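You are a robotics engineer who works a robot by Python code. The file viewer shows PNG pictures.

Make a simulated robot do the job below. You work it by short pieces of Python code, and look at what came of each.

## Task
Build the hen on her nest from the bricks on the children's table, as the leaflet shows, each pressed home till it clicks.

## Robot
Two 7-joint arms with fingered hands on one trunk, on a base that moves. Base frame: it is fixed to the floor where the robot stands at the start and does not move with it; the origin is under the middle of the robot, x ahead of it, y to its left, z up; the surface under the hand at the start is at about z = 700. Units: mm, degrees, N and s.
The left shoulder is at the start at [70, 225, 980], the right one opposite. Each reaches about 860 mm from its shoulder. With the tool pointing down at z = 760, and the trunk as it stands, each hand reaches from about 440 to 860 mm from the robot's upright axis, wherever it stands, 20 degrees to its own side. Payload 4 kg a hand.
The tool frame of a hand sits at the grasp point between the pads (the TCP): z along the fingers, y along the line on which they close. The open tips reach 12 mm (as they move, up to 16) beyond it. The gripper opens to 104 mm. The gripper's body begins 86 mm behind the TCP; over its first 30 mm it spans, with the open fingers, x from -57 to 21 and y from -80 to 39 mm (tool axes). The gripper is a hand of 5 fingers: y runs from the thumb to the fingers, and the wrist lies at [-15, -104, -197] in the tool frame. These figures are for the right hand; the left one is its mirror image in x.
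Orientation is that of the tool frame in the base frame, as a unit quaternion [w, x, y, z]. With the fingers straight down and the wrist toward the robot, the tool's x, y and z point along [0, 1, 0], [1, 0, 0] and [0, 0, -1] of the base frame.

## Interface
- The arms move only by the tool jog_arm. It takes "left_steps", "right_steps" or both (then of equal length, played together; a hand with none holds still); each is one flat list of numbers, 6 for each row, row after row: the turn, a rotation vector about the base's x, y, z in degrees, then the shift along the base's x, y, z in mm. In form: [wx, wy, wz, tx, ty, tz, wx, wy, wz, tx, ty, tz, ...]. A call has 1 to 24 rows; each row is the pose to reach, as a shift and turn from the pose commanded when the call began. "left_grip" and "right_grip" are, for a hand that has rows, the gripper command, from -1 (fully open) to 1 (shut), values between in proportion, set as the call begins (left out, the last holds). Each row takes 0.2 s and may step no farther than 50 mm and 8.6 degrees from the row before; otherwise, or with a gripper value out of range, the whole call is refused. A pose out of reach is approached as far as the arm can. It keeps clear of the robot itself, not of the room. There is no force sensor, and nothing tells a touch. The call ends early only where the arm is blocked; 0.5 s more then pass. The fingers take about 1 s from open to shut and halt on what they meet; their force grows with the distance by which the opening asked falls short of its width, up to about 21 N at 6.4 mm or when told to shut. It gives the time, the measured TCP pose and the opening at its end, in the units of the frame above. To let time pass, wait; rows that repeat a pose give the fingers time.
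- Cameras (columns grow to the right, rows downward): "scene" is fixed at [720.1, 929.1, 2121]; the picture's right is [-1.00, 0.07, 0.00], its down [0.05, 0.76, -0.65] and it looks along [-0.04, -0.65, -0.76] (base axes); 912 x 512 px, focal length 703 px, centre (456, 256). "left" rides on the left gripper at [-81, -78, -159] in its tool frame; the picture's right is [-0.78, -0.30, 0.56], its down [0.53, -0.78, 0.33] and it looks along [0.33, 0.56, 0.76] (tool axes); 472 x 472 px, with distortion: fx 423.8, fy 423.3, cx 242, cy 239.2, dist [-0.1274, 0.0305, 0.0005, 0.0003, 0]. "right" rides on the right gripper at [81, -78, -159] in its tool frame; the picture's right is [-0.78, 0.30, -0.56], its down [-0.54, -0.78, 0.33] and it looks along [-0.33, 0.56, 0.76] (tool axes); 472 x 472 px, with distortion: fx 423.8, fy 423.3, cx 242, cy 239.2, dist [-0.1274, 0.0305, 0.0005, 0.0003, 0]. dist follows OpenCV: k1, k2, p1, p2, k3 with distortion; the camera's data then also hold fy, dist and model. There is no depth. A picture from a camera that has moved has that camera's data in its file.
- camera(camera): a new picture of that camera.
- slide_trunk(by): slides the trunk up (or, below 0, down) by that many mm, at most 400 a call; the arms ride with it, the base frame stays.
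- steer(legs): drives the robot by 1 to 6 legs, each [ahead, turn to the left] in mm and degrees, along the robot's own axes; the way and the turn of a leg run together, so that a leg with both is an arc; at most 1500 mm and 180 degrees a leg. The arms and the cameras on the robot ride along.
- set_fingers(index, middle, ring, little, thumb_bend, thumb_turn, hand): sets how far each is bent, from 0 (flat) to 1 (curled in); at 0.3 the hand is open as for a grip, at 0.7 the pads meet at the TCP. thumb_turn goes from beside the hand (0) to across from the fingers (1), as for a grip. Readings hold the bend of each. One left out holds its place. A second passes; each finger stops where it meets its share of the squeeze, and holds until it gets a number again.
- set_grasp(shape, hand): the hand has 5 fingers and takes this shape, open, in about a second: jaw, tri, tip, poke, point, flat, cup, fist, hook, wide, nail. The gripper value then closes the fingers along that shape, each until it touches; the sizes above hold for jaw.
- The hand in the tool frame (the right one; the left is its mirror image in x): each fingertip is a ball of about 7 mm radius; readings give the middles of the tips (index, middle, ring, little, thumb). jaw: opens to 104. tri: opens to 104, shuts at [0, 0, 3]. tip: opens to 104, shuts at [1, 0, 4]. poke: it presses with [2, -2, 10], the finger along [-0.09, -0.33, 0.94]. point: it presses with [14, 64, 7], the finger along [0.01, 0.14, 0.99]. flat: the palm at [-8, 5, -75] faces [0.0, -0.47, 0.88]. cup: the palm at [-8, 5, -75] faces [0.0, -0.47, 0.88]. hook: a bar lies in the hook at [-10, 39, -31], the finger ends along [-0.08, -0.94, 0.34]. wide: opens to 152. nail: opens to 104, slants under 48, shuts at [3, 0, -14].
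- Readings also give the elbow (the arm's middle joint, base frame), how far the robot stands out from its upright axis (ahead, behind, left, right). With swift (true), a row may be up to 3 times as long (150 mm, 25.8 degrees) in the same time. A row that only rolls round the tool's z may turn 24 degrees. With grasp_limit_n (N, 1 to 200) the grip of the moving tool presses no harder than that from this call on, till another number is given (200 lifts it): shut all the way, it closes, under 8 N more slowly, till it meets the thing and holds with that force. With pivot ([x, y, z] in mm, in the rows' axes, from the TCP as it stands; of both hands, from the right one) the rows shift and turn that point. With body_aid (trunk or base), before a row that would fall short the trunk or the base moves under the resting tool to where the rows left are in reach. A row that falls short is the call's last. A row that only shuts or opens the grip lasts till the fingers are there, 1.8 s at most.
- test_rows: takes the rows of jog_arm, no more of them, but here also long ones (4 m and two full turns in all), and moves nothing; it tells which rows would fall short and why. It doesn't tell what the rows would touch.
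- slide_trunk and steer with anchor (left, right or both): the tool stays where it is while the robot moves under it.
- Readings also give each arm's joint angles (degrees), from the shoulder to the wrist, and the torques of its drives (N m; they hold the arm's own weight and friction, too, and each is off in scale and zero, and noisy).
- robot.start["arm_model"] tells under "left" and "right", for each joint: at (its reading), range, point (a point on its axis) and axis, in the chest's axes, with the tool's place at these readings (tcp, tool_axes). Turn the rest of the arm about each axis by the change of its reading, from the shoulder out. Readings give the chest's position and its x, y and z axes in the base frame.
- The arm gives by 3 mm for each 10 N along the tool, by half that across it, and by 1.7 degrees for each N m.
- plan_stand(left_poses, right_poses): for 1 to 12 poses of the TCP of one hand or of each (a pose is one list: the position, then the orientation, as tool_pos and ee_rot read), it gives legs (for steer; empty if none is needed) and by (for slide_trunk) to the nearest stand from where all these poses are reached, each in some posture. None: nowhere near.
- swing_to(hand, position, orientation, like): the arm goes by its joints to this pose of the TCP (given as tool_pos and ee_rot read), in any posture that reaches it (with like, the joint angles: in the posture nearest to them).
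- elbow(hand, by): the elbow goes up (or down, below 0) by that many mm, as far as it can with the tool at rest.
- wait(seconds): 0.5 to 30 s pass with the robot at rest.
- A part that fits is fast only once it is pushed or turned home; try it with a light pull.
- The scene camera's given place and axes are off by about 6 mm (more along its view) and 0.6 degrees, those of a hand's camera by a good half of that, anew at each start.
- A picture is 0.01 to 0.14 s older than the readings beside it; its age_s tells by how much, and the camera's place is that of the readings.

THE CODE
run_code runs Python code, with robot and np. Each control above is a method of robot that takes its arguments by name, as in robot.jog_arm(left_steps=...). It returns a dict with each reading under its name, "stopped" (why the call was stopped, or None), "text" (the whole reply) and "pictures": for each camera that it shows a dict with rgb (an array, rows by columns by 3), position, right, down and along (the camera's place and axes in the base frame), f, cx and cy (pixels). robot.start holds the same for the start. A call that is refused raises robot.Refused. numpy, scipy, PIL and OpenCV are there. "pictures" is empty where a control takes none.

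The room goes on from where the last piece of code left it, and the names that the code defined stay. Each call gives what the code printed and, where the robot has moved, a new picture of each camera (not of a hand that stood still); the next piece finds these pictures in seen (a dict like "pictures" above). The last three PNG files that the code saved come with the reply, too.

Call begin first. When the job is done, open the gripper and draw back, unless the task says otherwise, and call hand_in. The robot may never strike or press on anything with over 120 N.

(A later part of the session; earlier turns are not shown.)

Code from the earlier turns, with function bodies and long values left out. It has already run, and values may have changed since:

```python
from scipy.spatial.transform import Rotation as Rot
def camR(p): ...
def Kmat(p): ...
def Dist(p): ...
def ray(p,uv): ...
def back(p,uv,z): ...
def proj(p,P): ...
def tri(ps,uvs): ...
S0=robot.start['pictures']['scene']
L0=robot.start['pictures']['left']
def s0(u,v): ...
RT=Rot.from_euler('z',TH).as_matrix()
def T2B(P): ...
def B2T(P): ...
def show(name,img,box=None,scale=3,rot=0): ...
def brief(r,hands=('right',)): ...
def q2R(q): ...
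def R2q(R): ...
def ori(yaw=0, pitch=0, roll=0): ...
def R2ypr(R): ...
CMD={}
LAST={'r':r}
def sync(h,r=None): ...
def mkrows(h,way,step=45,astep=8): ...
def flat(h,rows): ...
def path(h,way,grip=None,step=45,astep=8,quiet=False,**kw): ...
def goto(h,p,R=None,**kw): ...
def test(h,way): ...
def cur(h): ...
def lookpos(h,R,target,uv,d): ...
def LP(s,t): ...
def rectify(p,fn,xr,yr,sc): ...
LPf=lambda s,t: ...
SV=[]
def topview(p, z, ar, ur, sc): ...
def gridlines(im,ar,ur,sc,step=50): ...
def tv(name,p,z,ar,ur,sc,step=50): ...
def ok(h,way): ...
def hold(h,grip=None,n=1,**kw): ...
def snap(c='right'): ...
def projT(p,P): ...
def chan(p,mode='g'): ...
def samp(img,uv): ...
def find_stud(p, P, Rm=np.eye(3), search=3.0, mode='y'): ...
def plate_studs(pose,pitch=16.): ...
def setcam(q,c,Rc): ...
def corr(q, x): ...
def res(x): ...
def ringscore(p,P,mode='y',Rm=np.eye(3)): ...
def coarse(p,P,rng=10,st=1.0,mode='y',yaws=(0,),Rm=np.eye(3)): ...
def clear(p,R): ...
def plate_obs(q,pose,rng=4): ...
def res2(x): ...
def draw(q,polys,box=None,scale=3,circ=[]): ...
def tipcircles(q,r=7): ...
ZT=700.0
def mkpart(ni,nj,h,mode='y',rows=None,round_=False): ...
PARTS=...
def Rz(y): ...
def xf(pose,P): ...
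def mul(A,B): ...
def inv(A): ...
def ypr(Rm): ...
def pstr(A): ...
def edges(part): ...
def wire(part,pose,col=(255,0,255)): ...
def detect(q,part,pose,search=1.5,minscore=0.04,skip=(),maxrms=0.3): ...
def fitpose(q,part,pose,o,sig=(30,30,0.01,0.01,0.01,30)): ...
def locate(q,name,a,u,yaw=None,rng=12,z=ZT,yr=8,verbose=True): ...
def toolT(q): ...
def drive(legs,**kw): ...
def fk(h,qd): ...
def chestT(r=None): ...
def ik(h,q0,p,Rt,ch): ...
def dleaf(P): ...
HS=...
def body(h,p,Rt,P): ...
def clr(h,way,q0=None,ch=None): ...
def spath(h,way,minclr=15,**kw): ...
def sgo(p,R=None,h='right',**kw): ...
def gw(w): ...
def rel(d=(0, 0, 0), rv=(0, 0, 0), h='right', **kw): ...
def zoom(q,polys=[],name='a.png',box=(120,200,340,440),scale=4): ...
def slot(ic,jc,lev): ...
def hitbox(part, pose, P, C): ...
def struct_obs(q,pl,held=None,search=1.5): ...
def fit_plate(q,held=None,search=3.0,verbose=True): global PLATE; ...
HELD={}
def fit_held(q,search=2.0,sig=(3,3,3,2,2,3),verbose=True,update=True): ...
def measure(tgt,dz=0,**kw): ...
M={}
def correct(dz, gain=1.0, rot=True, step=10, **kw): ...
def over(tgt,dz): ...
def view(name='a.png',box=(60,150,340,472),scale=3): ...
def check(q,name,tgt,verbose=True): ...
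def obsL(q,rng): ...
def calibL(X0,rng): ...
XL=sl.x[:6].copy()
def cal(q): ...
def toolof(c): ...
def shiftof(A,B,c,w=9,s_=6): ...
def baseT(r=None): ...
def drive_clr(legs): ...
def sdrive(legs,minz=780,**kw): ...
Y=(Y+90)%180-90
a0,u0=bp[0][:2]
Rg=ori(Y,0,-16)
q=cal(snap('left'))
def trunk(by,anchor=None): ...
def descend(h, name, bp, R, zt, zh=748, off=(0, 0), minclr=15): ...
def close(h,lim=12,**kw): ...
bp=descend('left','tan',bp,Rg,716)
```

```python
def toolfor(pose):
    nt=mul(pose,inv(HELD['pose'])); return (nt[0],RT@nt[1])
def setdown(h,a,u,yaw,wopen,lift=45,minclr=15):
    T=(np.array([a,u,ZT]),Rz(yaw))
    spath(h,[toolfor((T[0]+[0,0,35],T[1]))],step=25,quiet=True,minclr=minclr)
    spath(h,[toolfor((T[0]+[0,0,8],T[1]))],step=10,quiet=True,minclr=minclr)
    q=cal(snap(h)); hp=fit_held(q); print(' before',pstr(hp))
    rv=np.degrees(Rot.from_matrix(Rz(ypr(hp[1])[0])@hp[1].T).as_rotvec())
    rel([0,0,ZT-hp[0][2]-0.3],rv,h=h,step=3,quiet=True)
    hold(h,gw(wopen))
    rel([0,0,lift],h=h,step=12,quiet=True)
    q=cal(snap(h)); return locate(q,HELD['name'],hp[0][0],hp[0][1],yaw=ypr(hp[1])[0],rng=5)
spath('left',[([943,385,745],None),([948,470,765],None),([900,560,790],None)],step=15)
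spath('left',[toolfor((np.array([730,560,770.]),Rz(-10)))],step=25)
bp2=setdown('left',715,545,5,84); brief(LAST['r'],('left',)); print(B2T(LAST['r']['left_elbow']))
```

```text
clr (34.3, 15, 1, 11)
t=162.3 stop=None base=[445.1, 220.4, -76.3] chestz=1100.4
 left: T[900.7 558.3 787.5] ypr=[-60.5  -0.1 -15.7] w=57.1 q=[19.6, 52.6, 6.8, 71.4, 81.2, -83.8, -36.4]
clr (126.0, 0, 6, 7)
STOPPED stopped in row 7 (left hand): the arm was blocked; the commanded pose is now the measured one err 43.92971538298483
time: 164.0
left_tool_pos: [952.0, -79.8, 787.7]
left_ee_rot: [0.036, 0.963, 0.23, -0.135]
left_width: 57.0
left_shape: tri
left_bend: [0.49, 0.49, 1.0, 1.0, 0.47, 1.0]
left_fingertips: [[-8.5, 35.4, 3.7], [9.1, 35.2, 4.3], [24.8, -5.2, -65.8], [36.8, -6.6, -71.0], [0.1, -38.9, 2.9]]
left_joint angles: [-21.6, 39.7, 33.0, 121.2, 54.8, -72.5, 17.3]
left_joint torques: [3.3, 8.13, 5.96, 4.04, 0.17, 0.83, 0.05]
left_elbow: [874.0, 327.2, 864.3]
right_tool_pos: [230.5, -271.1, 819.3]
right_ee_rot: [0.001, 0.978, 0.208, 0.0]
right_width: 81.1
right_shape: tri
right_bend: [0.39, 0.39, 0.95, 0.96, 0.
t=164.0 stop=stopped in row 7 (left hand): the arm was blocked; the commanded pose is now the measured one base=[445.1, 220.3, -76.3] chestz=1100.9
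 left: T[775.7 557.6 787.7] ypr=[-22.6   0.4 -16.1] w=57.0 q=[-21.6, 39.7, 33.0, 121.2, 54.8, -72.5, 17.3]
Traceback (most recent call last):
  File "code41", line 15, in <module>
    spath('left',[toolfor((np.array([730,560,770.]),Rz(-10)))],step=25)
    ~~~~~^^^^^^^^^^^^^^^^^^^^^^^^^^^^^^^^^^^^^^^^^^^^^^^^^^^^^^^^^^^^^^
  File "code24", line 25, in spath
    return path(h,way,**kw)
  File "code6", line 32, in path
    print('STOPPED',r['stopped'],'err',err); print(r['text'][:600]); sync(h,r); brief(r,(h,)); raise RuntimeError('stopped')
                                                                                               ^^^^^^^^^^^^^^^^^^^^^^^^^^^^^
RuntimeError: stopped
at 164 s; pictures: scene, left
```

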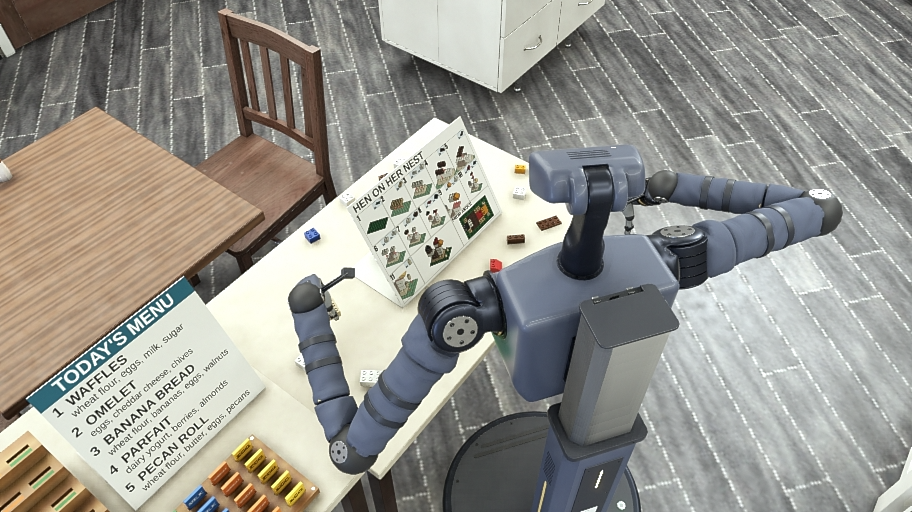

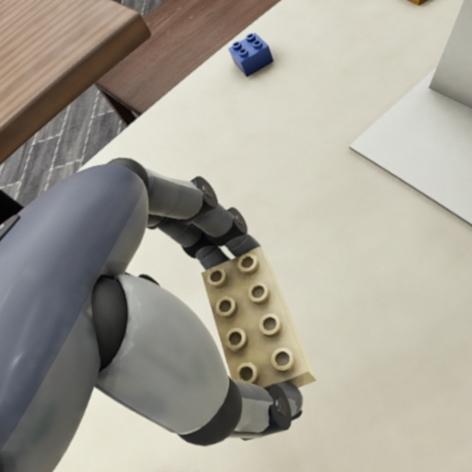

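```python
r=robot.elbow(hand='left',by=150); LAST['r']=r; sync('left',r); brief(r,('left',)); print(B2T(r['left_elbow']))
show('a.png',L0,box=(150,100,300,230),scale=5); show('b.png',S0,box=(330,420,420,510),scale=7)
Sa=snap('scene')
for c in [(250,470),(200,380),(100,400),(360,462),(330,440),(290,490)]: print(c,shiftof(S0['rgb'],Sa['rgb'],c))
```

```text
t=165.5 stop=None base=[445.1, 220.4, -76.3] chestz=1101.6
 left: T[775.9 558.8 786.7] ypr=[-22.7   0.3 -16.3] w=57.1 q=[-52.5, 66.8, 37.7, 121.0, 61.0, -43.4, 38.2]
[ 496.7   895.55 1016.4 ]
(250, 470) (0.0, 0.0, 1.0)
(200, 380) (0.0, 0.0, 0.99)
(100, 400) (0.0, 0.0, 1.0)
(360, 462) (0.0, 0.0, 1.0)
(330, 440) (1.5, -5.25, 0.68)
(290, 490) (0.0, 0.0, 1.0)
at 166 s; pictures: scene, a.png, b.png
```

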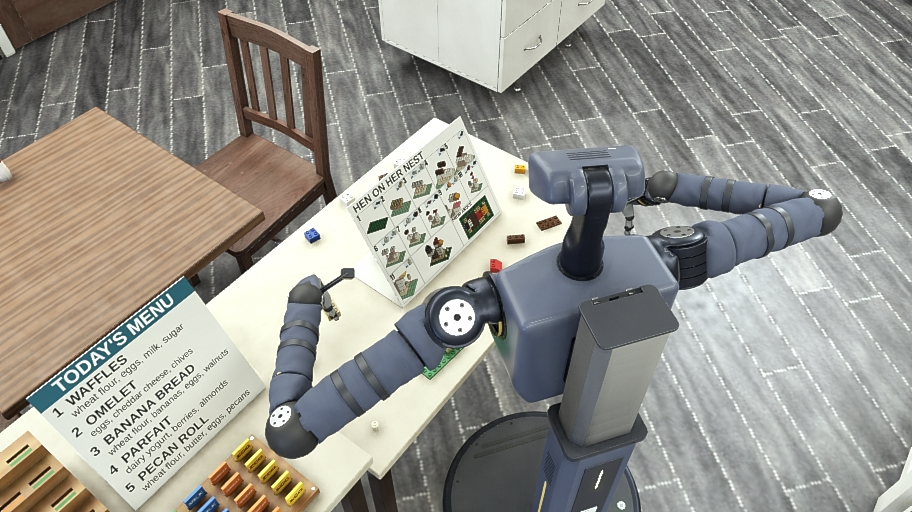

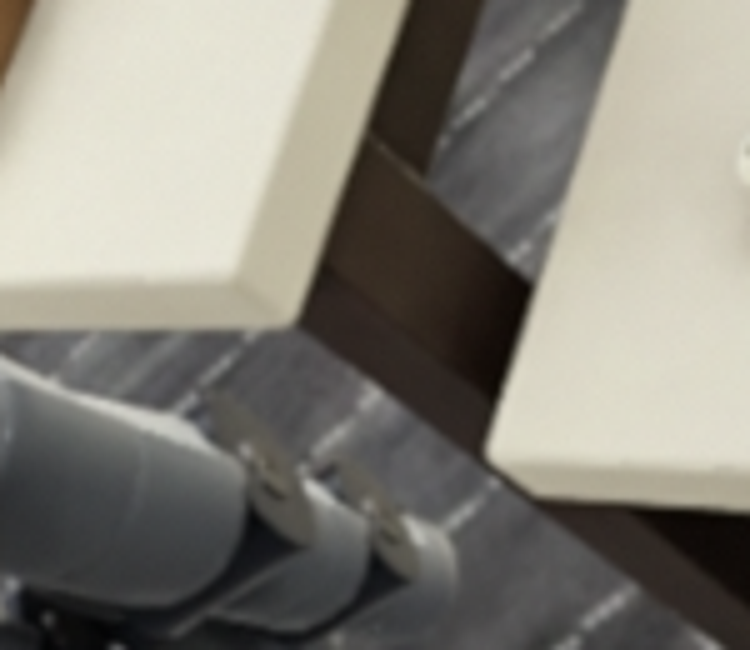

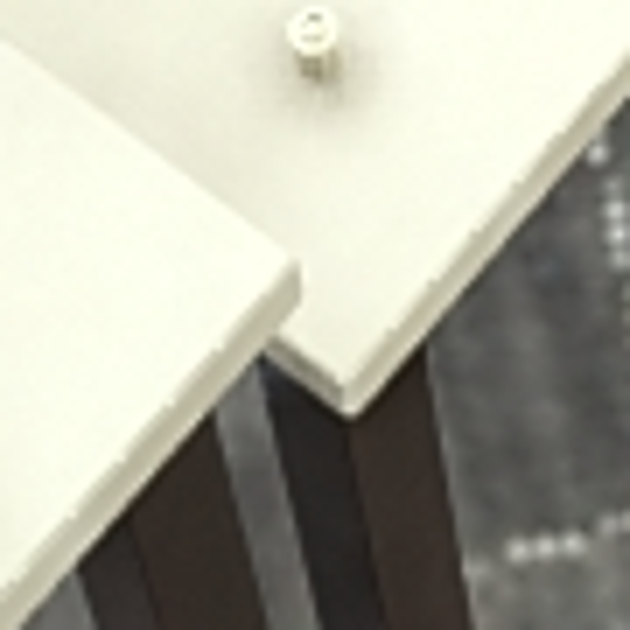

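```python
L0c=corr(L0,XL); X,e=tri([S0,L0c],[(371.6,456.2),(196.9,155.5)]); print('counter corner',B2T(X),e); ZC=X[2]
mb=B2T(back(S0,(268,388),ZC)[0]); mb2=B2T(back(S0,(135,510),ZC)[0]); print('menu bottom',mb,mb2)
d=ray(S0,(186,277))[0]; o=S0['position']; t=(mb[1]-B2T(o)[1])/B2T(d)[1]; mt=B2T(o+t*d); print('menu top (rough)',mt)
for zz in (1000,1050,1080): print(B2T(back(S0,(186,277),zz)[0]))
```

```text
counter corner [442.83 782.32 797.33] [0.7766155657538799, 1.2995409204157566]
menu bottom [724.13 796.88 797.33] [ 733.41 1130.58  797.33]
menu top (rough) [ 873.33  796.88 1064.46]
[ 930.02  773.87 1000.  ]
[ 886.05  791.72 1050.  ]
[ 859.66  802.43 1080.  ]
at 166 s; pictures: none, as the robot has not moved
```

```python
def dbox(P,lo,hi): return np.linalg.norm(np.maximum(np.maximum(np.array(lo)-P,P-np.array(hi)),0),axis=1)
def dmenu(P):
    d=P-[722,793,797]; e2=np.array([0.49,0,0.872]); s_=np.clip(d[:,1],0,345); t=np.clip(d@e2,0,312)
    return np.linalg.norm(d-np.outer(s_,[0,1,0])-np.outer(t,e2),axis=1)
def dfurn(C,r_):
    d=np.minimum.reduce([dbox(C,(438,780,0),(1080,1800,800)),dbox(C,(450,860,0),(720,1800,850)),dmenu(C),dbox(C,(1090,-130,0),(1850,450,480)),dbox(C,(1090,-130,0),(1850,20,950))])-r_
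    n=len(HS); dt=dbox(C,(435,-232,600),(1075,780,725))-r_
    d[n:]=np.minimum(d[n:],dt[n:]); return d
def clr_rows(h,rows):
    qd=LAST['r'][h+'_joint angles']; ch=chestT(); best=(999,); bf=(999,)
    for n,(p,R) in enumerate(rows):
        qd,e,P=ik(h,qd,B2T(p),RT.T@R,ch); C,r_=body(h,B2T(p),RT.T@R,P); d=dleaf(C)-r_; f=dfurn(C,r_)
        if d.min()<best[0]: best=(round(float(d.min()),1),int(d.argmin()),n,len(rows))
        if f.min()<bf[0]: bf=(round(float(f.min()),1),int(f.argmin()),n)
    return best,bf
def clr(h,way): return clr_rows(h,mkrows(h,way,25,8))
def spath(h,way,minclr=15,minf=45,step=30,astep=7,grip=None,quiet=False,**kw):
    if not ok(h,way): raise RuntimeError('not in reach')
    c,f=clr(h,way)
    if c[0]<minclr or f[0]<minf: print('clearance leaflet',c,'furniture',f); raise RuntimeError('too close')
    if not quiet: print('clr',c,f)
    rows=mkrows(h,way,step,astep)
    n=3 if (f[0]<170 and f[1]>=len(HS)) or (c[0]<80 and c[1]>=len(HS)) else 24
    while rows:
        ch,rows=rows[:n],rows[n:]
        c,f=clr_rows(h,ch)
        if c[0]<minclr or f[0]<minf: print('on the way: clearance leaflet',c,'furniture',f); brief(LAST['r'],(h,)); raise RuntimeError('too close')
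        r=path(h,[(B2T(p),R) for p,R in ch],step=50,astep=8.5,grip=grip,quiet=True,**kw); grip=None
    if not quiet: brief(r,(h,)); print('  elbow',B2T(r[h+'_elbow']))
    return r
spath('left',[toolfor((np.array([745,550,745.]),Rz(-15)))],step=15)
print(clr('left',[toolfor((np.array([720,545,700.]),Rz(0)))]),ok('left',[toolfor((np.array([720,545,700.]),Rz(0)))]))
```

```text
clr (121.4, 5, 1, 2) (82.5, 24, 1)
t=166.6 stop=None base=[445.1, 220.4, -76.2] chestz=1100.0
 left: T[746.1 550.1 760.4] ypr=[-14.5   0.3 -16.6] w=58.2 q=[-46.2, 59.1, 28.3, 127.4, 43.0, -49.0, 53.1]
  elbow [471.74 888.43 978.  ]
((114.2, 2, 2, 3), (14.8, 26, 2)) True
at 167 s; pictures: scene, left
```

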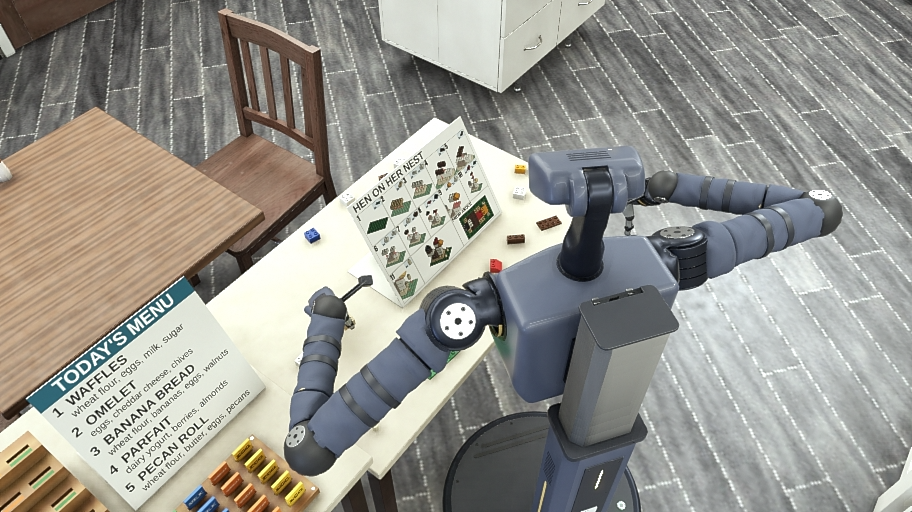

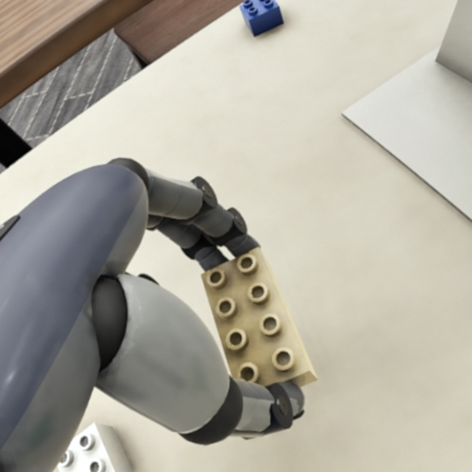

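```python
trunk(130,'left'); brief(LAST['r'],('left',)); print(B2T(LAST['r']['left_elbow']))
print(clr('left',[toolfor((np.array([730,550,700.]),Rz(8)))]))
bp2=setdown('left',730,550,8,84); brief(LAST['r'],('left',)); print(B2T(LAST['r']['left_elbow']))
```

```text
t=169.1 stop=None base=[445.1, 220.4, -76.3] chestz=1231.0
 left: T[746.2 549.6 759.5] ypr=[-14.5   0.2 -16.6] w=56.9 q=[-32.7, 50.3, 4.3, 109.7, 30.3, -35.3, 49.4]
[ 458.71  857.18 1038.1 ]
((112.6, 2, 2, 3), (94.1, 25, 1))
 held n=[0, 1, 2, 3, 4, 5, 6, 7] rms=0.02 moved in hand [ 0.16 -0.19 -0.78] [-0.4  -0.02  0.88]
 before [730.74 549.39 707.74] ypr[ 9.12  0.12 -0.4 ]
tan [730.69 549.43 700.  ] ypr[ 7.98 -0.    0.  ] n=8/8 rms=0.07 sc=0.58
t=175.1 stop=None base=[445.1, 220.4, -76.2] chestz=1231.6
 left: T[730.9 550.5 761.3] ypr=[  8.9   0.5 -16.5] w=84.0 q=[-30.5, 28.8, 9.6, 117.4, 6.1, -53.8, 63.7]
[376.34 801.03 974.8 ]
at 175 s; pictures: scene, right, left
```

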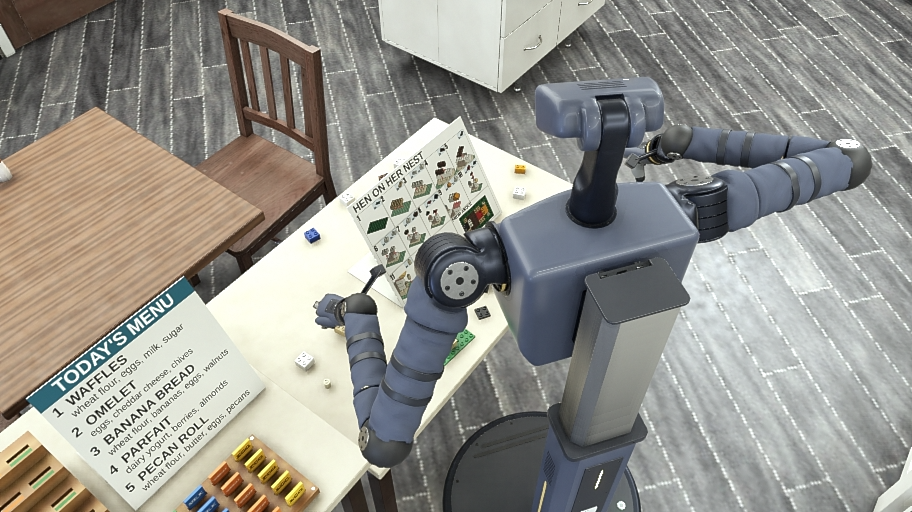

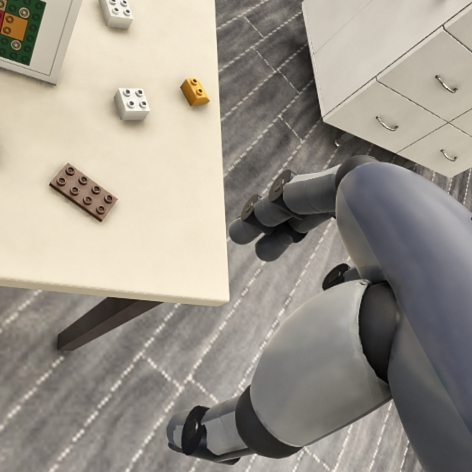

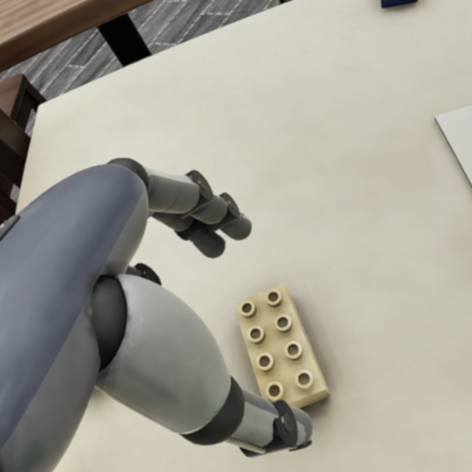

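```python
def RF(x,y,dz,yaw=0,pitch=0,roll=0):
    c,hd=baseT(); p=c+Rz(hd)@[x,y,0]; p[2]=LAST['r']['chest position'][2]+dz
    return (p,ori(hd+yaw,pitch,roll))
def park(h):
    sg=1 if h=='left' else -1
    return RF(560,sg*260,-20,0,30,0)
print(park('left')[0],park('right')[0])
wl=[([720,580,880],ori(-10,10,0)),([720,560,1050],ori(-25,25,0)),([760,480,1200],ori(-35,30,0)),park('left')]
print(ok('left',wl),clr('left',wl)); print(ok('right',[park('right')]),clr('right',[park('right')]))
```

```text
[ 801.81  341.02 1211.6 ] [ 498.36  -81.26 1211.6 ]
left hand would fall short: row 2, 3, 4 (row 2: joint 4 at its end (1 is at the shoulder); short by 118.0 mm and 15.0 degrees; another posture of the arm reaches the last pose; with body_aid the robot looks for a place from which the rows are in reach)
left fingertips at the last pose, as now bent (base frame): [[834.0, -307.0, 1234.0], [851.0, -302.0, 1234.0], [848.0, -222.0, 1258.0], [859.0, -215.0, 1262.0], [822.0, -221.0, 1185.0]]
False ((125.8, 2, 0, 25), (105.1, 25, 0))
True ((344.1, 0, 0, 13), (427.6, 18, 0))
at 175 s; pictures: scene
```

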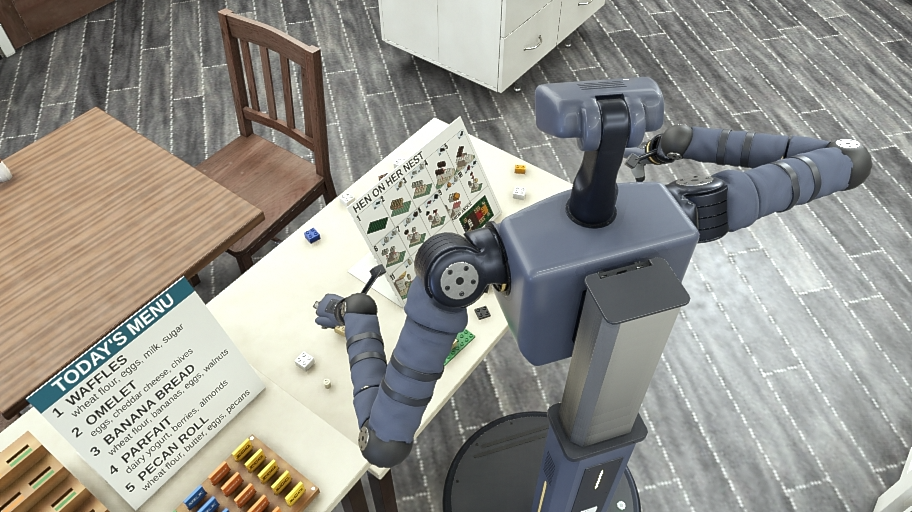

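```python
def park(h):
    sg=1 if h=='left' else -1
    return RF(600,sg*260,-10,0,25,0)
wl=[([790,590,880],ori(-15,5,0)),([850,570,1080],ori(-25,15,0)),([860,500,1200],ori(-30,25,0)),park('left')]
spath('left',wl,step=35)
spath('right',[RF(590,-290,-150,0,15,0),park('right')],step=35)
def legs_to(pts,hd_end):
    c,hd=baseT(); legs=[]; c=c[:2]
    for p in pts:
        rev=len(p)>2; d=np.array(p[:2])-c; ang=np.degrees(np.arctan2(d[1],d[0]))+(180 if rev else 0)
        t=(ang-hd+180)%360-180
        if abs(t)>0.3: legs.append([0,float(t)]); hd+=t
        legs.append([float(np.linalg.norm(d))*(-1 if rev else 1),0]); c=np.array(p[:2])
    if hd_end is not None: legs.append([0,float((hd_end-hd+180)%360-180)])
    return legs
L=legs_to([(110,515,'rev'),(90,-560)],0); print(L,drive_clr(L))
```

```text
clr (124.7, 2, 0, 29) (101.6, 26, 0)
t=182.7 stop=None base=[445.1, 220.4, -76.2] chestz=1231.5
 left: T[ 831.1  319.7 1222.8] ypr=[-35.3  24.9   0.2] w=84.0 q=[-37.6, 122.1, 50.3, 116.6, 58.3, -52.2, 72.1]
  elbow [ 645.64  740.4  1372.5 ]
clr (310.2, 0, 8, 15) (420.7, 18, 0)
t=185.7 stop=None base=[445.1, 220.4, -76.2] chestz=1226.0
 right: T[ 530.5 -102.7 1221.7] ypr=[-35.7  25.   -0.2] w=81.1 q=[88.0, 59.5, -62.4, 115.9, 50.4, -76.4, 53.1]
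  elbow [ 107.73 -101.04 1229.1 ]
[[0, 1.3372746129743973], [-103.3559327761876, 0], [0, -56.703119640535974], [1075.1860304152021, 0], [0, 91.06584502756158]] {'leaf': 231, 'lowest_over_table': 1185, 'over_counter': 1261, 'legs': 83, 'end': (90, -560, -0.0)}
at 186 s; pictures: scene, right, left
```

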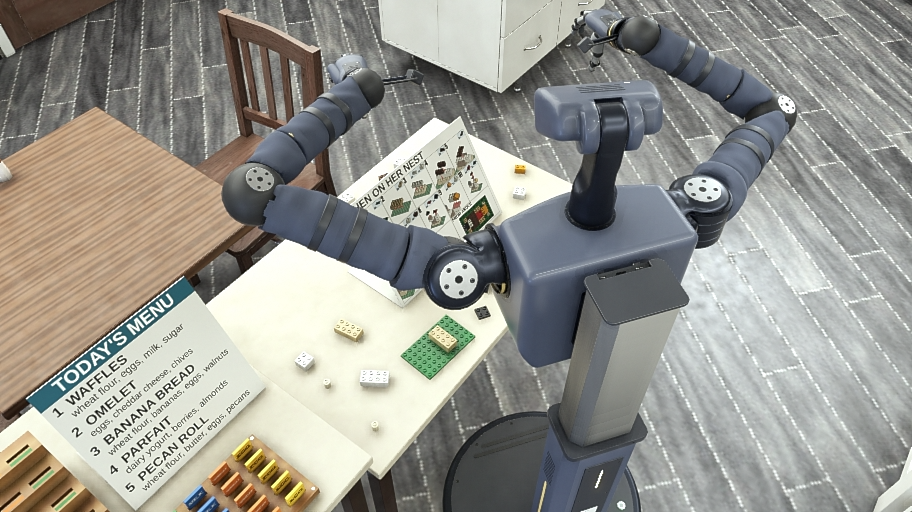

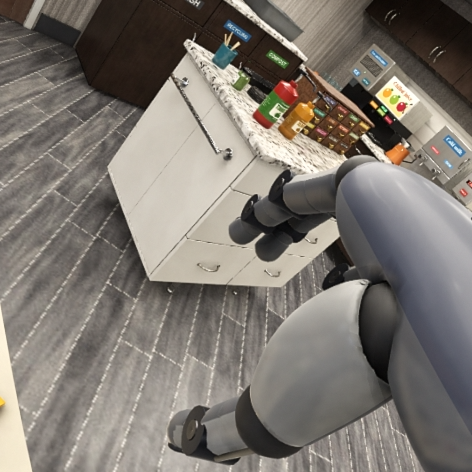

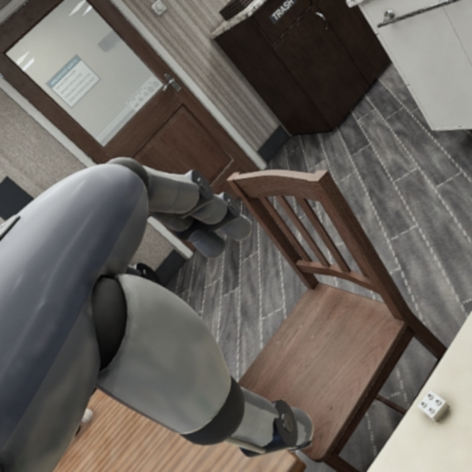

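```python
sdrive([[-103,0],[0,-55.5]])
sdrive(legs_to([(100,-580)],0))
```

```text
{'leaf': 233, 'lowest_over_table': 1185, 'over_counter': 1261, 'legs': 108, 'end': (112, 517, -91.2)}
stop None base T [111.05 513.44] hd -91.6
{'leaf': 402, 'lowest_over_table': 1204, 'over_counter': 9999, 'legs': 76, 'end': (100, -580, -0.0)}
stop None base T [  89.09 -576.72] hd -0.1
at 199 s; pictures: scene, right, left
```

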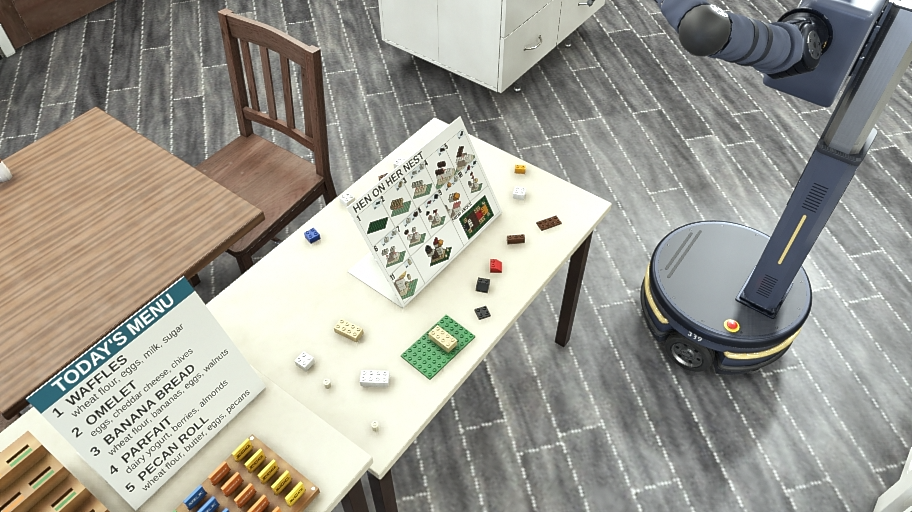

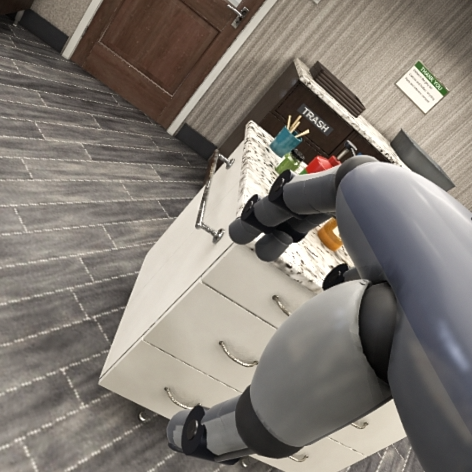

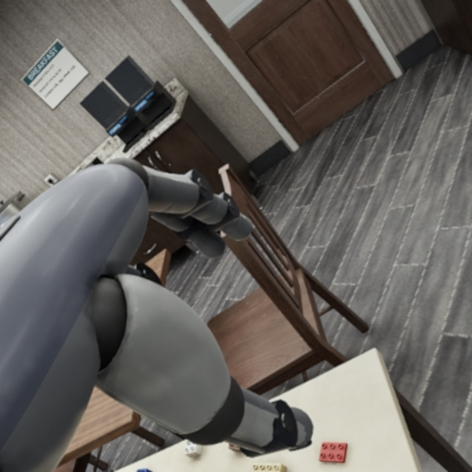

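```python
sdrive([[650,0],[0,88],[80,0]])
way=[([960,-20,1050],ori(85,15,0)),([960,-100,900],ori(85,0,0))]
print(ok('right',way),clr('right',way))
```

```text
{'leaf': 230, 'lowest_over_table': 1190, 'over_counter': 9999, 'legs': 87, 'end': (742, -498, 87.9)}
stop None base T [ 717.23 -496.71] hd 86.5
True ((136.9, 7, 13, 16), (63.7, 3, 15))
at 208 s; pictures: scene, right, left
```

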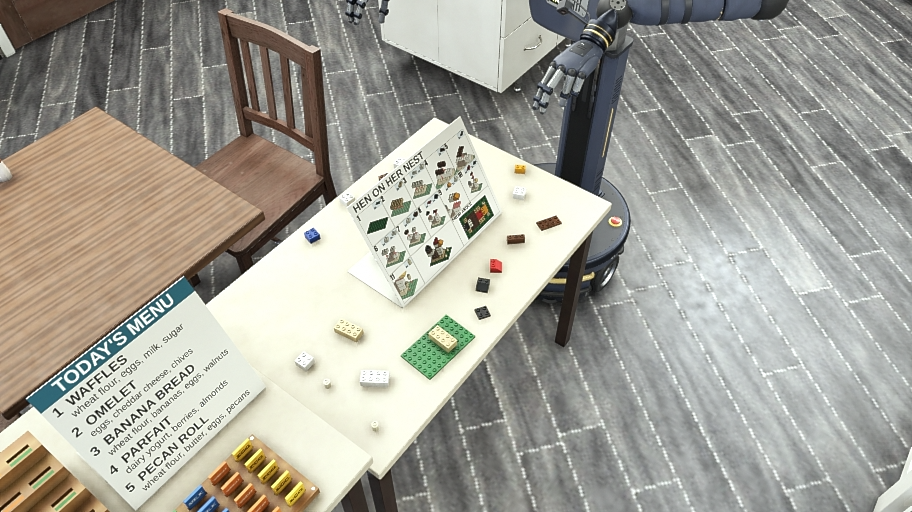

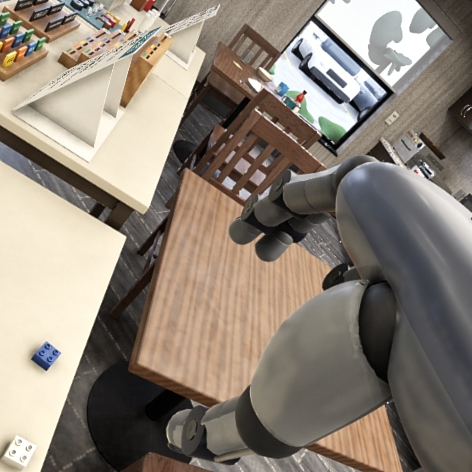

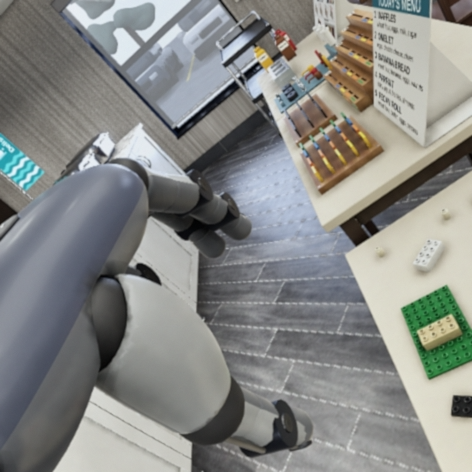

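```python
X,e=tri([S0,cal(SV[3])],[(319,49),(338,57)]); print('chair top near',B2T(X),e)
X,e=tri([S0,cal(SV[3])],[(168,191),(24,62)]); print('seat corner?',B2T(X),e)
spath('right',way,step=35)
q=cal(snap()); Qback=q
tv('a.png',q,723.7,(740,1100),(-200,320),2.2)
```

```text
chair top near [1359.21  -50.67  933.45] [2.2045104273992524, 3.956184838571231]
seat corner? [1418.67  443.07  584.75] [49.090691911937476, 68.50018701732094]
clr (136.9, 7, 13, 16) (63.7, 3, 15)
t=211.1 stop=None base=[222.6, -843.7, 46.0] chestz=1224.9
 right: T[958.7 -98.7 902.4] ypr=[85.1  0.2  0.1] w=81.1 q=[54.4, 65.7, -81.6, 137.8, 25.5, -76.1, 80.7]
  elbow [1247.81 -332.34 1135.  ]
at 211 s; pictures: scene, right, a.png
```

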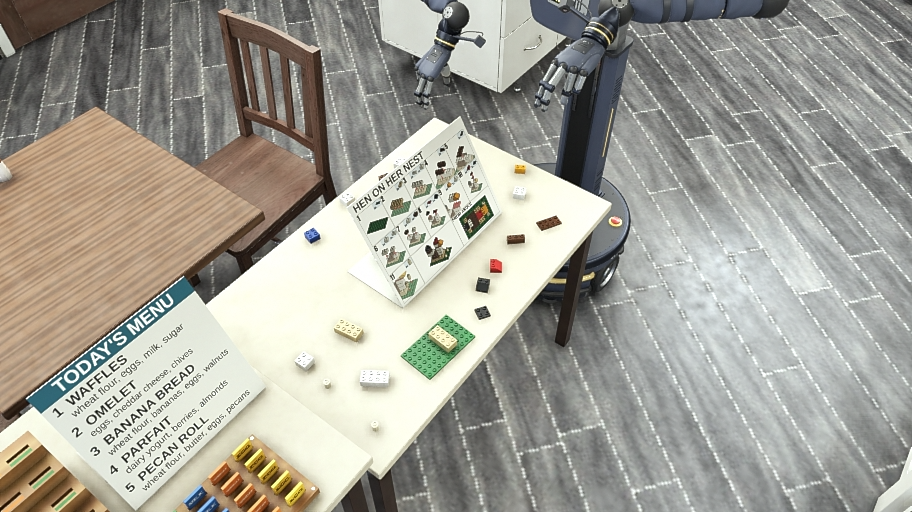

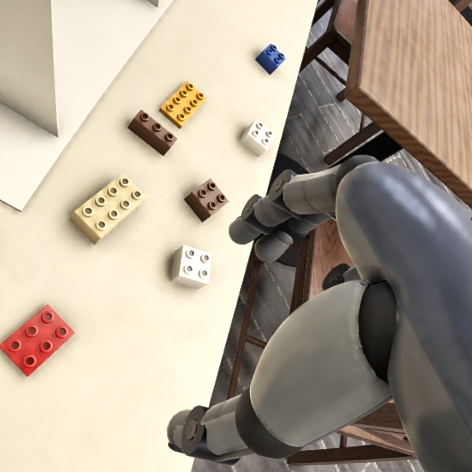

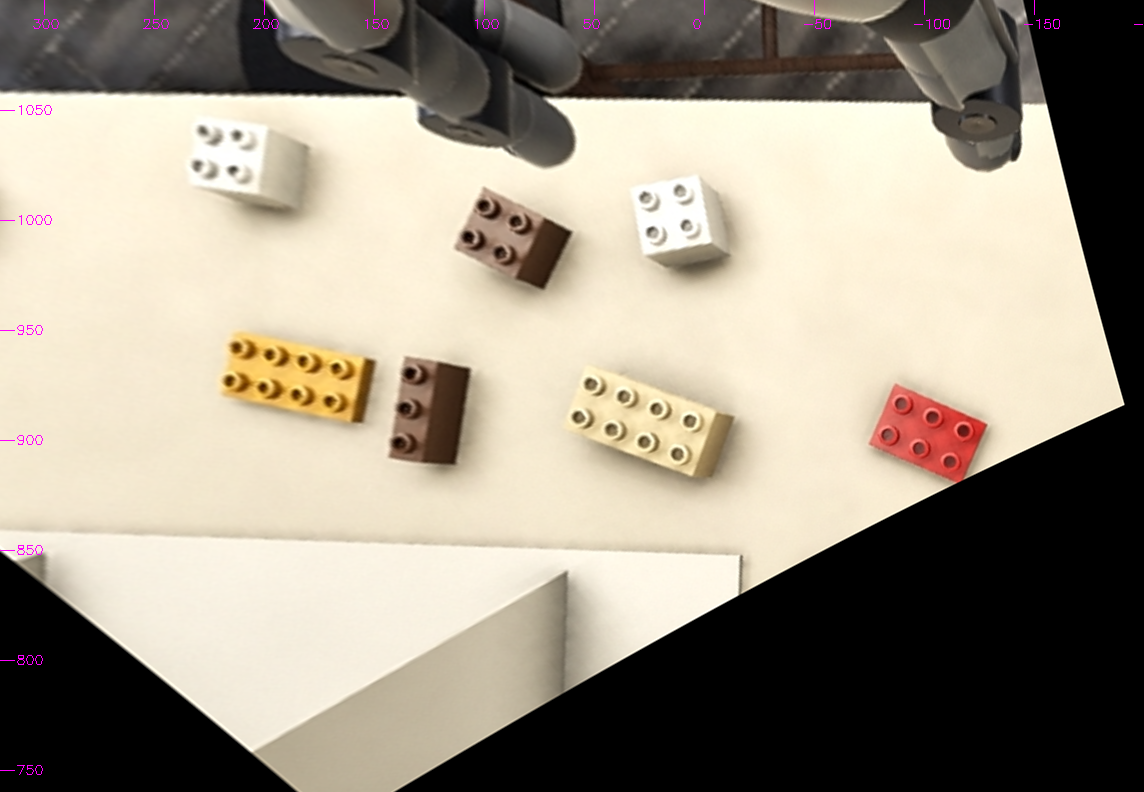

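```python
g1=B2T(back(q,(59,136),702)[0]); g2=B2T(back(q,(158,6),702)[0]); print(g1,g2)
d=ray(q,(51,0))[0]; o=B2T(q['position']); t=(g1[1]-o[1])/B2T(d)[1]; print('gusset edge',o+t*B2T(d))
_dleaf0=dleaf
GP=[]
for g in (g1,g2):
    for f in np.linspace(0,1,30):
        e0=np.array([g[0],g[1],702.]); e1=np.array([g[0]-42,g[1],955.]); b=np.array([g[0]-185,g[1],702.])
        for w in np.linspace(0,1,12): GP.append((e0*(1-f)+e1*f)*(1-w)+(b*(1-f)+e1*f)*w)
from scipy.spatial import cKDTree
GT=cKDTree(np.array(GP))
def dleaf(P): return np.minimum(_dleaf0(P),GT.query(P)[0])
def dfurn(C,r_):
    d=np.minimum.reduce([dbox(C,(438,780,0),(1080,1800,800)),dbox(C,(450,860,0),(720,1800,850)),dmenu(C),dbox(C,(1330,-90,0),(1850,450,480)),dbox(C,(1330,-90,0),(1850,40,945)),dbox(C,(1290,250,0),(2200,1200,780))])-r_
    n=len(HS); dt=dbox(C,(435,-232,600),(1075,780,725))-r_
    d[n:]=np.minimum(d[n:],dt[n:]); return d
B={}
B['tan3']=locate(q,'tan',908,33,yaw=72)
B['b13b']=locate(q,'b13',914,135,yaw=82)
B['b22']=locate(q,'b22',995,95,yaw=65)
B['w22a']=locate(q,'w22',1004,16,yaw=100)
B['w22b']=locate(q,'w22',1031,218,yaw=84)
B['rpl']=locate(q,'rpl',898,-90,yaw=-22)
B['yellow']=locate(q,'bpl',930,203,yaw=78)
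for k in ('tan3','b13b','b22','w22a','w22b'):
    p=B[k][0]; y=ypr(B[k][1])[0]
    for ro in (0,15,25):
        R=ori(y,0,ro); way=[([980,min(p[1],100)-60,800],R),([p[0],p[1],748],R),([p[0],p[1],716],R)]
        print(k,ro,clr('right',way),test('right',way)[:150].split('\n')[0])
```

```text
[839.13  78.97 702.  ] [847.41 333.09 702.  ]
gusset edge [798.73  78.97 838.01]
tan [909.6   31.99 700.  ] ypr[69.57 -0.    0.  ] n=8/8 rms=0.06 sc=0.52
b13 [914.52 136.58 700.  ] ypr[81.3  0.   0. ] n=3/3 rms=0.11 sc=0.53
b22 [996.02  96.73 700.  ] ypr[63.8 -0.  -0. ] n=4/4 rms=0.12 sc=0.54
w22 [1003.93   17.41  700.  ] ypr[101.07   0.    -0.  ] n=4/4 rms=0.05 sc=0.37
w22 [1031.59  221.37  700.  ] ypr[82.02  0.   -0.  ] n=1/4 rms=0.00 sc=0.34
rpl [904.58 -97.94 700.  ] ypr[-23.63   0.     0.  ] n=6/6 rms=0.07 sc=0.45
bpl [931.99 205.28 700.  ] ypr[78.28 -0.   -0.  ] n=7/8 rms=0.08 sc=0.40
tan3 0 ((-10.9, 15, 9, 12), (142.3, 18, 11)) every row is in reach
tan3 15 ((22.8, 15, 9, 12), (131.7, 18, 11)) every row is in reach
tan3 25 ((51.1, 15, 9, 12), (117.5, 18, 11)) every row is in reach
b13b 0 ((-11.4, 15, 14, 15), (142.3, 18, 14)) every row is in reach
b13b 15 ((30.9, 15, 12, 15), (131.7, 18, 14)) every row is in reach
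b13b 25 ((59.7, 2, 14, 15), (117.5, 18, 14)) every row is in reach
b22 0 ((28.5, 15, 6, 13), (142.3, 18, 12)) every row is in reach
b22 15 ((74.5, 15, 6, 13), (131.7, 18, 12)) every row is in reach
b22 25 ((105.5, 15, 7, 13), (117.5, 18, 12)) every row is in reach
w22a 0 ((127.0, 15, 8, 11), (142.3, 18, 10)) every row is in reach
w22a 15 ((139.1, 0, 10, 11), (132.2, 18, 10)) every row is in reach
w22a 25 ((139.7, 0, 10, 11), (123.4, 18, 10)) every row is in reach
w22b 0 ((51.5, 15, 6, 17), (142.7, 18, 16)) right hand would fall short: row 3 (row 3: the arm is stretched; short by 7.0 mm and 0.0 degrees; the last pose is in reach with the trunk moved by -1
w22b 15 ((99.9, 15, 6, 17), (128.1, 18, 16)) right hand would fall short: row 3 (row 3: the arm is stretched; short by 21.0 mm and 0.0 degrees; the last pose is in reach with the trunk moved by -
w22b 25 ((128.2, 15, 4, 17), (145.6, 18, 15)) right hand would fall short: row 2, 3 (row 2: the arm is stretched; short by 6.0 mm and 0.0 degrees; the last pose is in reach with the trunk moved by
at 211 s; pictures: scene
```

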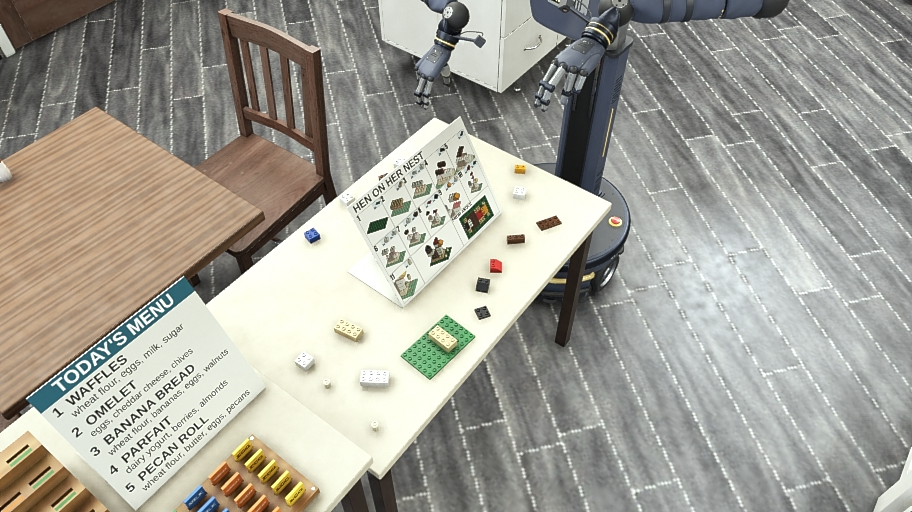

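```python
spath('right',[([990,20,1060],ori(85,10,0))],step=35,quiet=True)
sdrive([[0,28]]); brief(LAST['r'])
spots={'A':(482,200),'B':(482,130),'C':(490,55),'D':(475,-135),'E':(560,-160),'F':(630,-175),'G':(735,-90)}
for k,(a,u) in spots.items():
    way=[([950,-20,1000],ori(95)),([980,-40,780],ori(95)),([800,-130,770],ori(115)),([600,-110,770],ori(130)),([a,u,760],ori(130)),([a,u,716],ori(130))]
    print(k,clr('right',way),test('right',way)[:170].split('\n')[0])
```

```text
{'leaf': 80, 'lowest_over_table': 1041, 'over_counter': 9999, 'legs': 88, 'end': (717, -497, 114.5)}
stop None base T [ 721.57 -498.25] hd 115.7
t=215.3 stop=None base=[225.1, -847.5, 75.2] chestz=1227.5
 right: T[ 708.5   86.3 1058. ] ypr=[114.   10.1   0.1] w=81.1 q=[73.1, 63.4, -68.5, 126.1, 45.6, -77.4, 64.2]
A ((36.7, 3, 32, 54), (134.5, 18, 53)) right hand would fall short: row 1, 6 (row 1: joint 4 at its end (1 is at the shoulder); short by 57.0 mm and 5.0 degrees; the last pose is in reach with the trunk moved 
B ((36.7, 3, 32, 51), (142.3, 18, 50)) right hand would fall short: row 1 (row 1: joint 4 at its end (1 is at the shoulder); short by 57.0 mm and 5.0 degrees; another posture of the arm reaches the last pose; 
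C ((36.7, 3, 32, 48), (142.3, 18, 47)) right hand would fall short: row 1 (row 1: joint 4 at its end (1 is at the shoulder); short by 57.0 mm and 5.0 degrees; another posture of the arm reaches the last pose; 
D ((36.7, 3, 32, 46), (142.3, 18, 45)) right hand would fall short: row 1 (row 1: joint 4 at its end (1 is at the shoulder); short by 57.0 mm and 5.0 degrees; another posture of the arm reaches the last pose; 
E ((36.7, 3, 32, 43), (142.3, 18, 42)) right hand would fall short: row 1 (row 1: joint 4 at its end (1 is at the shoulder); short by 57.0 mm and 5.0 degrees; another posture of the arm reaches the last pose; 
F ((36.7, 3, 32, 43), (142.8, 18, 42)) right hand would fall short: row 1 (row 1: joint 4 at its end (1 is at the shoulder); short by 57.0 mm and 5.0 degrees; another posture of the arm reaches the last pose; 
G ((7.5, 3, 42, 46), (142.3, 18, 45)) right hand would fall short: row 1 (row 1: joint 4 at its end (1 is at the shoulder); short by 57.0 mm and 5.0 degrees; another posture of the arm reaches the last pose;
at 215 s; pictures: scene, right, left
```

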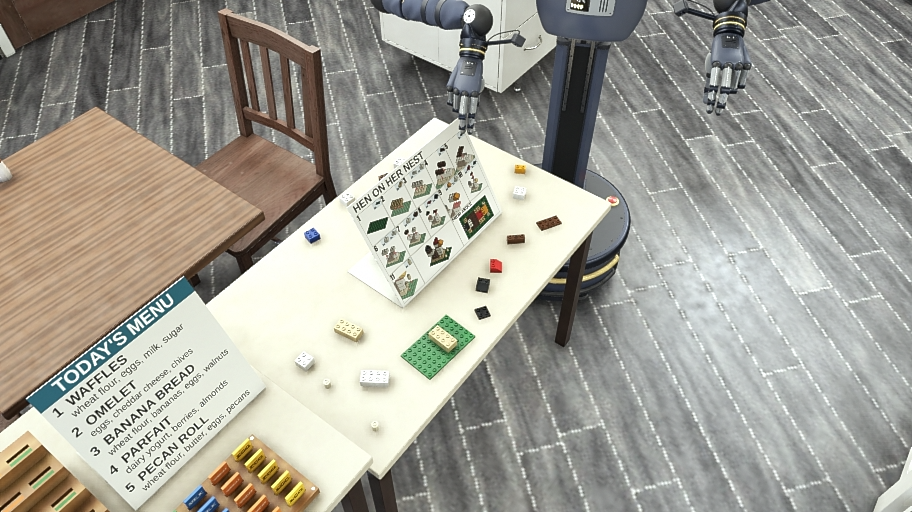

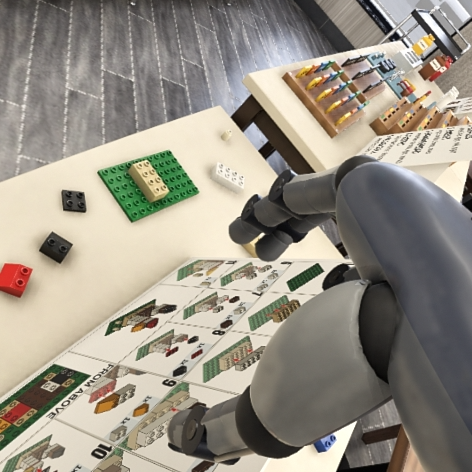

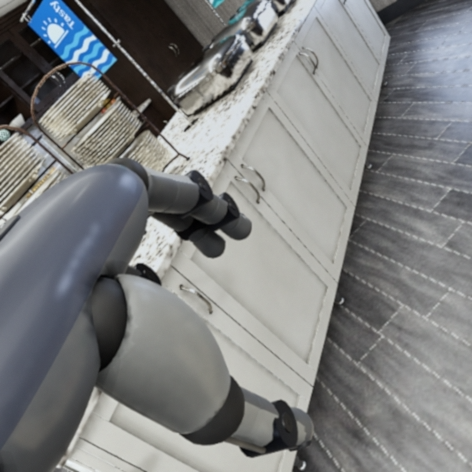

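```python
bp=B['w22a']; Rg=ori(101)
spath('right',[([960,110,1060],ori(101,10)),([1010,40,850],Rg),([1004,17,775],Rg)],grip=gw(54))
bp=descend('right','w22',bp,Rg,717)
close('right')
zoom(M['q'],wire(PARTS['w22'],M['hp']),box=(140,220,320,420),scale=3);
```

```text
clr (79.4, 2, 3, 25) (201.3, 18, 24)
t=219.8 stop=None base=[225.0, -847.5, 75.1] chestz=1225.8
 right: T[1001.6   17.8  776.5] ypr=[101.    0.3   0.1] w=53.0 q=[58.3, 92.5, -113.9, 112.8, -4.2, -29.4, 104.8]
  elbow [1191.17 -196.74 1218.3 ]
w22 [1004.91   16.29  700.  ] ypr[101.  -0.  -0.] n=4/4 rms=0.06 sc=0.55
w22 [1005.49   17.21  700.  ] ypr[101.02  -0.    -0.  ] n=4/4 rms=0.14 sc=0.58
 last correction [ 0.43  1.06 -4.67]
w22 [1005.16   16.22  700.  ] ypr[100.86   0.    -0.  ] n=4/4 rms=0.01 sc=0.59
 tool-brick [ 0.8  -1.34 16.48]
 held n=[0, 1, 2, 3] rms=0.03 moved in hand [-0.11 -0.29  0.79] [-0.57 -0.25  1.42]
 width 27.1 brick [1005.02   16.02  700.68] ypr[102.27   0.61  -0.12] tips [[9.6, 19.7, 3.6], [-8.6, 21.2, 3.8], [0.2, -22.4, 2.2]]
at 225 s; pictures: scene, right, a.png
```

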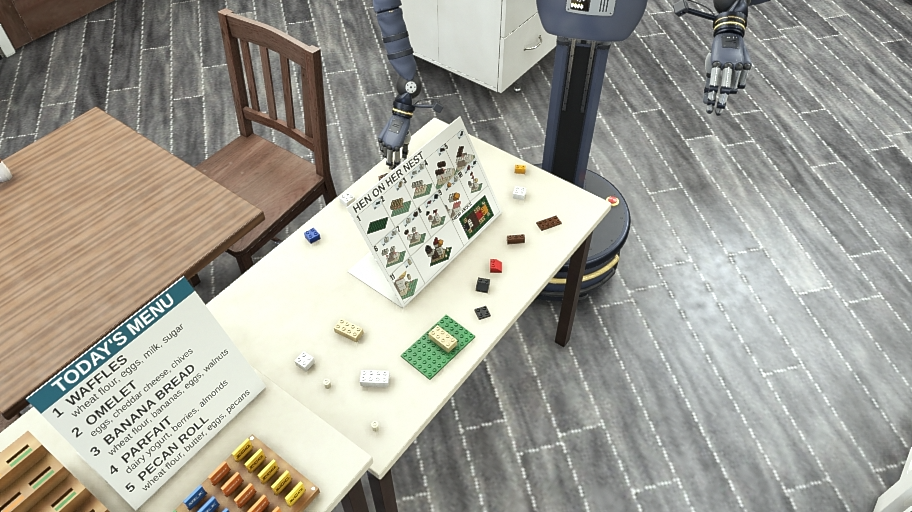

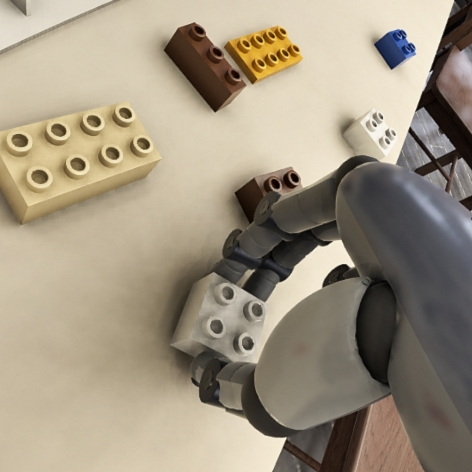

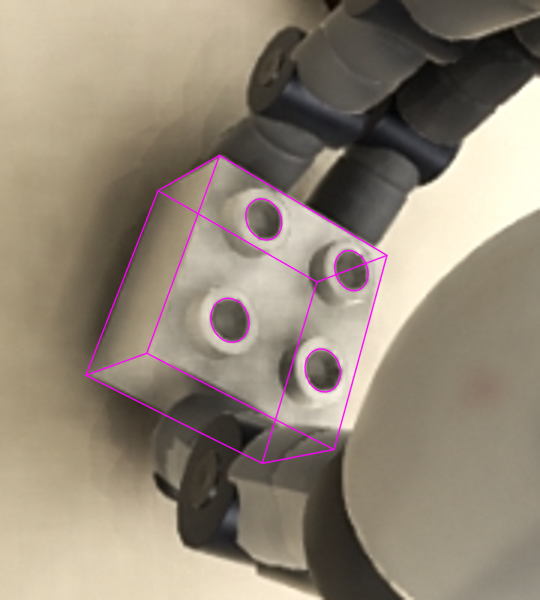

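```python
def hp_at(a,u,z,yaw): return toolfor((np.array([a,u,z],float),Rz(yaw)))
def held_yaw():
    return ypr(RT.T@CMD['right'][1]@HELD['pose'][1])[0]
def deliver(spot,dyaw,wopen):
    # dyaw: tool yaw wanted at the set-down
    off=held_yaw()-R2ypr(CMD['right'][1])[0]; c=cur('right')
    path('right',[(c+[0,0,30],None)],step=10,quiet=True)
    spath('right',[hp_at(max(c[0],960),min(c[1]-40,20),762,90+off),hp_at(960,-90,762,95+off),hp_at(800,-150,762,110+off),hp_at(600,-130,762,dyaw+off),hp_at(spot[0],spot[1],755,dyaw+off)],quiet=True)
    b=setdown('right',spot[0],spot[1],dyaw+off,wopen,lift=60); brief(LAST['r']); return b
def backtorow(R,p):
    spath('right',[([600,-130,780],ori(120)),([800,-150,780],ori(110)),([970,-90,780],ori(95)),([max(p[0],960),min(p[1]-40,20),775],R),([p[0],p[1],762],R)],quiet=True)
B['w22a']=deliver((484,135),120,54)
```

```text
held n=[0, 1, 2, 3] rms=0.02 moved in hand [ 0.1  -0.25 -0.18] [ 0.03 -0.65 -0.74]
 before [483.36 132.78 710.38] ypr[120.65   0.07  -0.55]
w22 [482.77 134.1  700.  ] ypr[120.95   0.     0.  ] n=4/4 rms=0.06 sc=0.44
t=243.2 stop=None base=[225.0, -847.5, 75.1] chestz=1228.2
 right: T[483.6 136.6 775. ] ypr=[120.1   1.1   0.8] w=53.3 q=[66.5, 14.3, -97.7, 58.5, 39.0, -43.8, 66.5]
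at 243 s; pictures: scene, right
```

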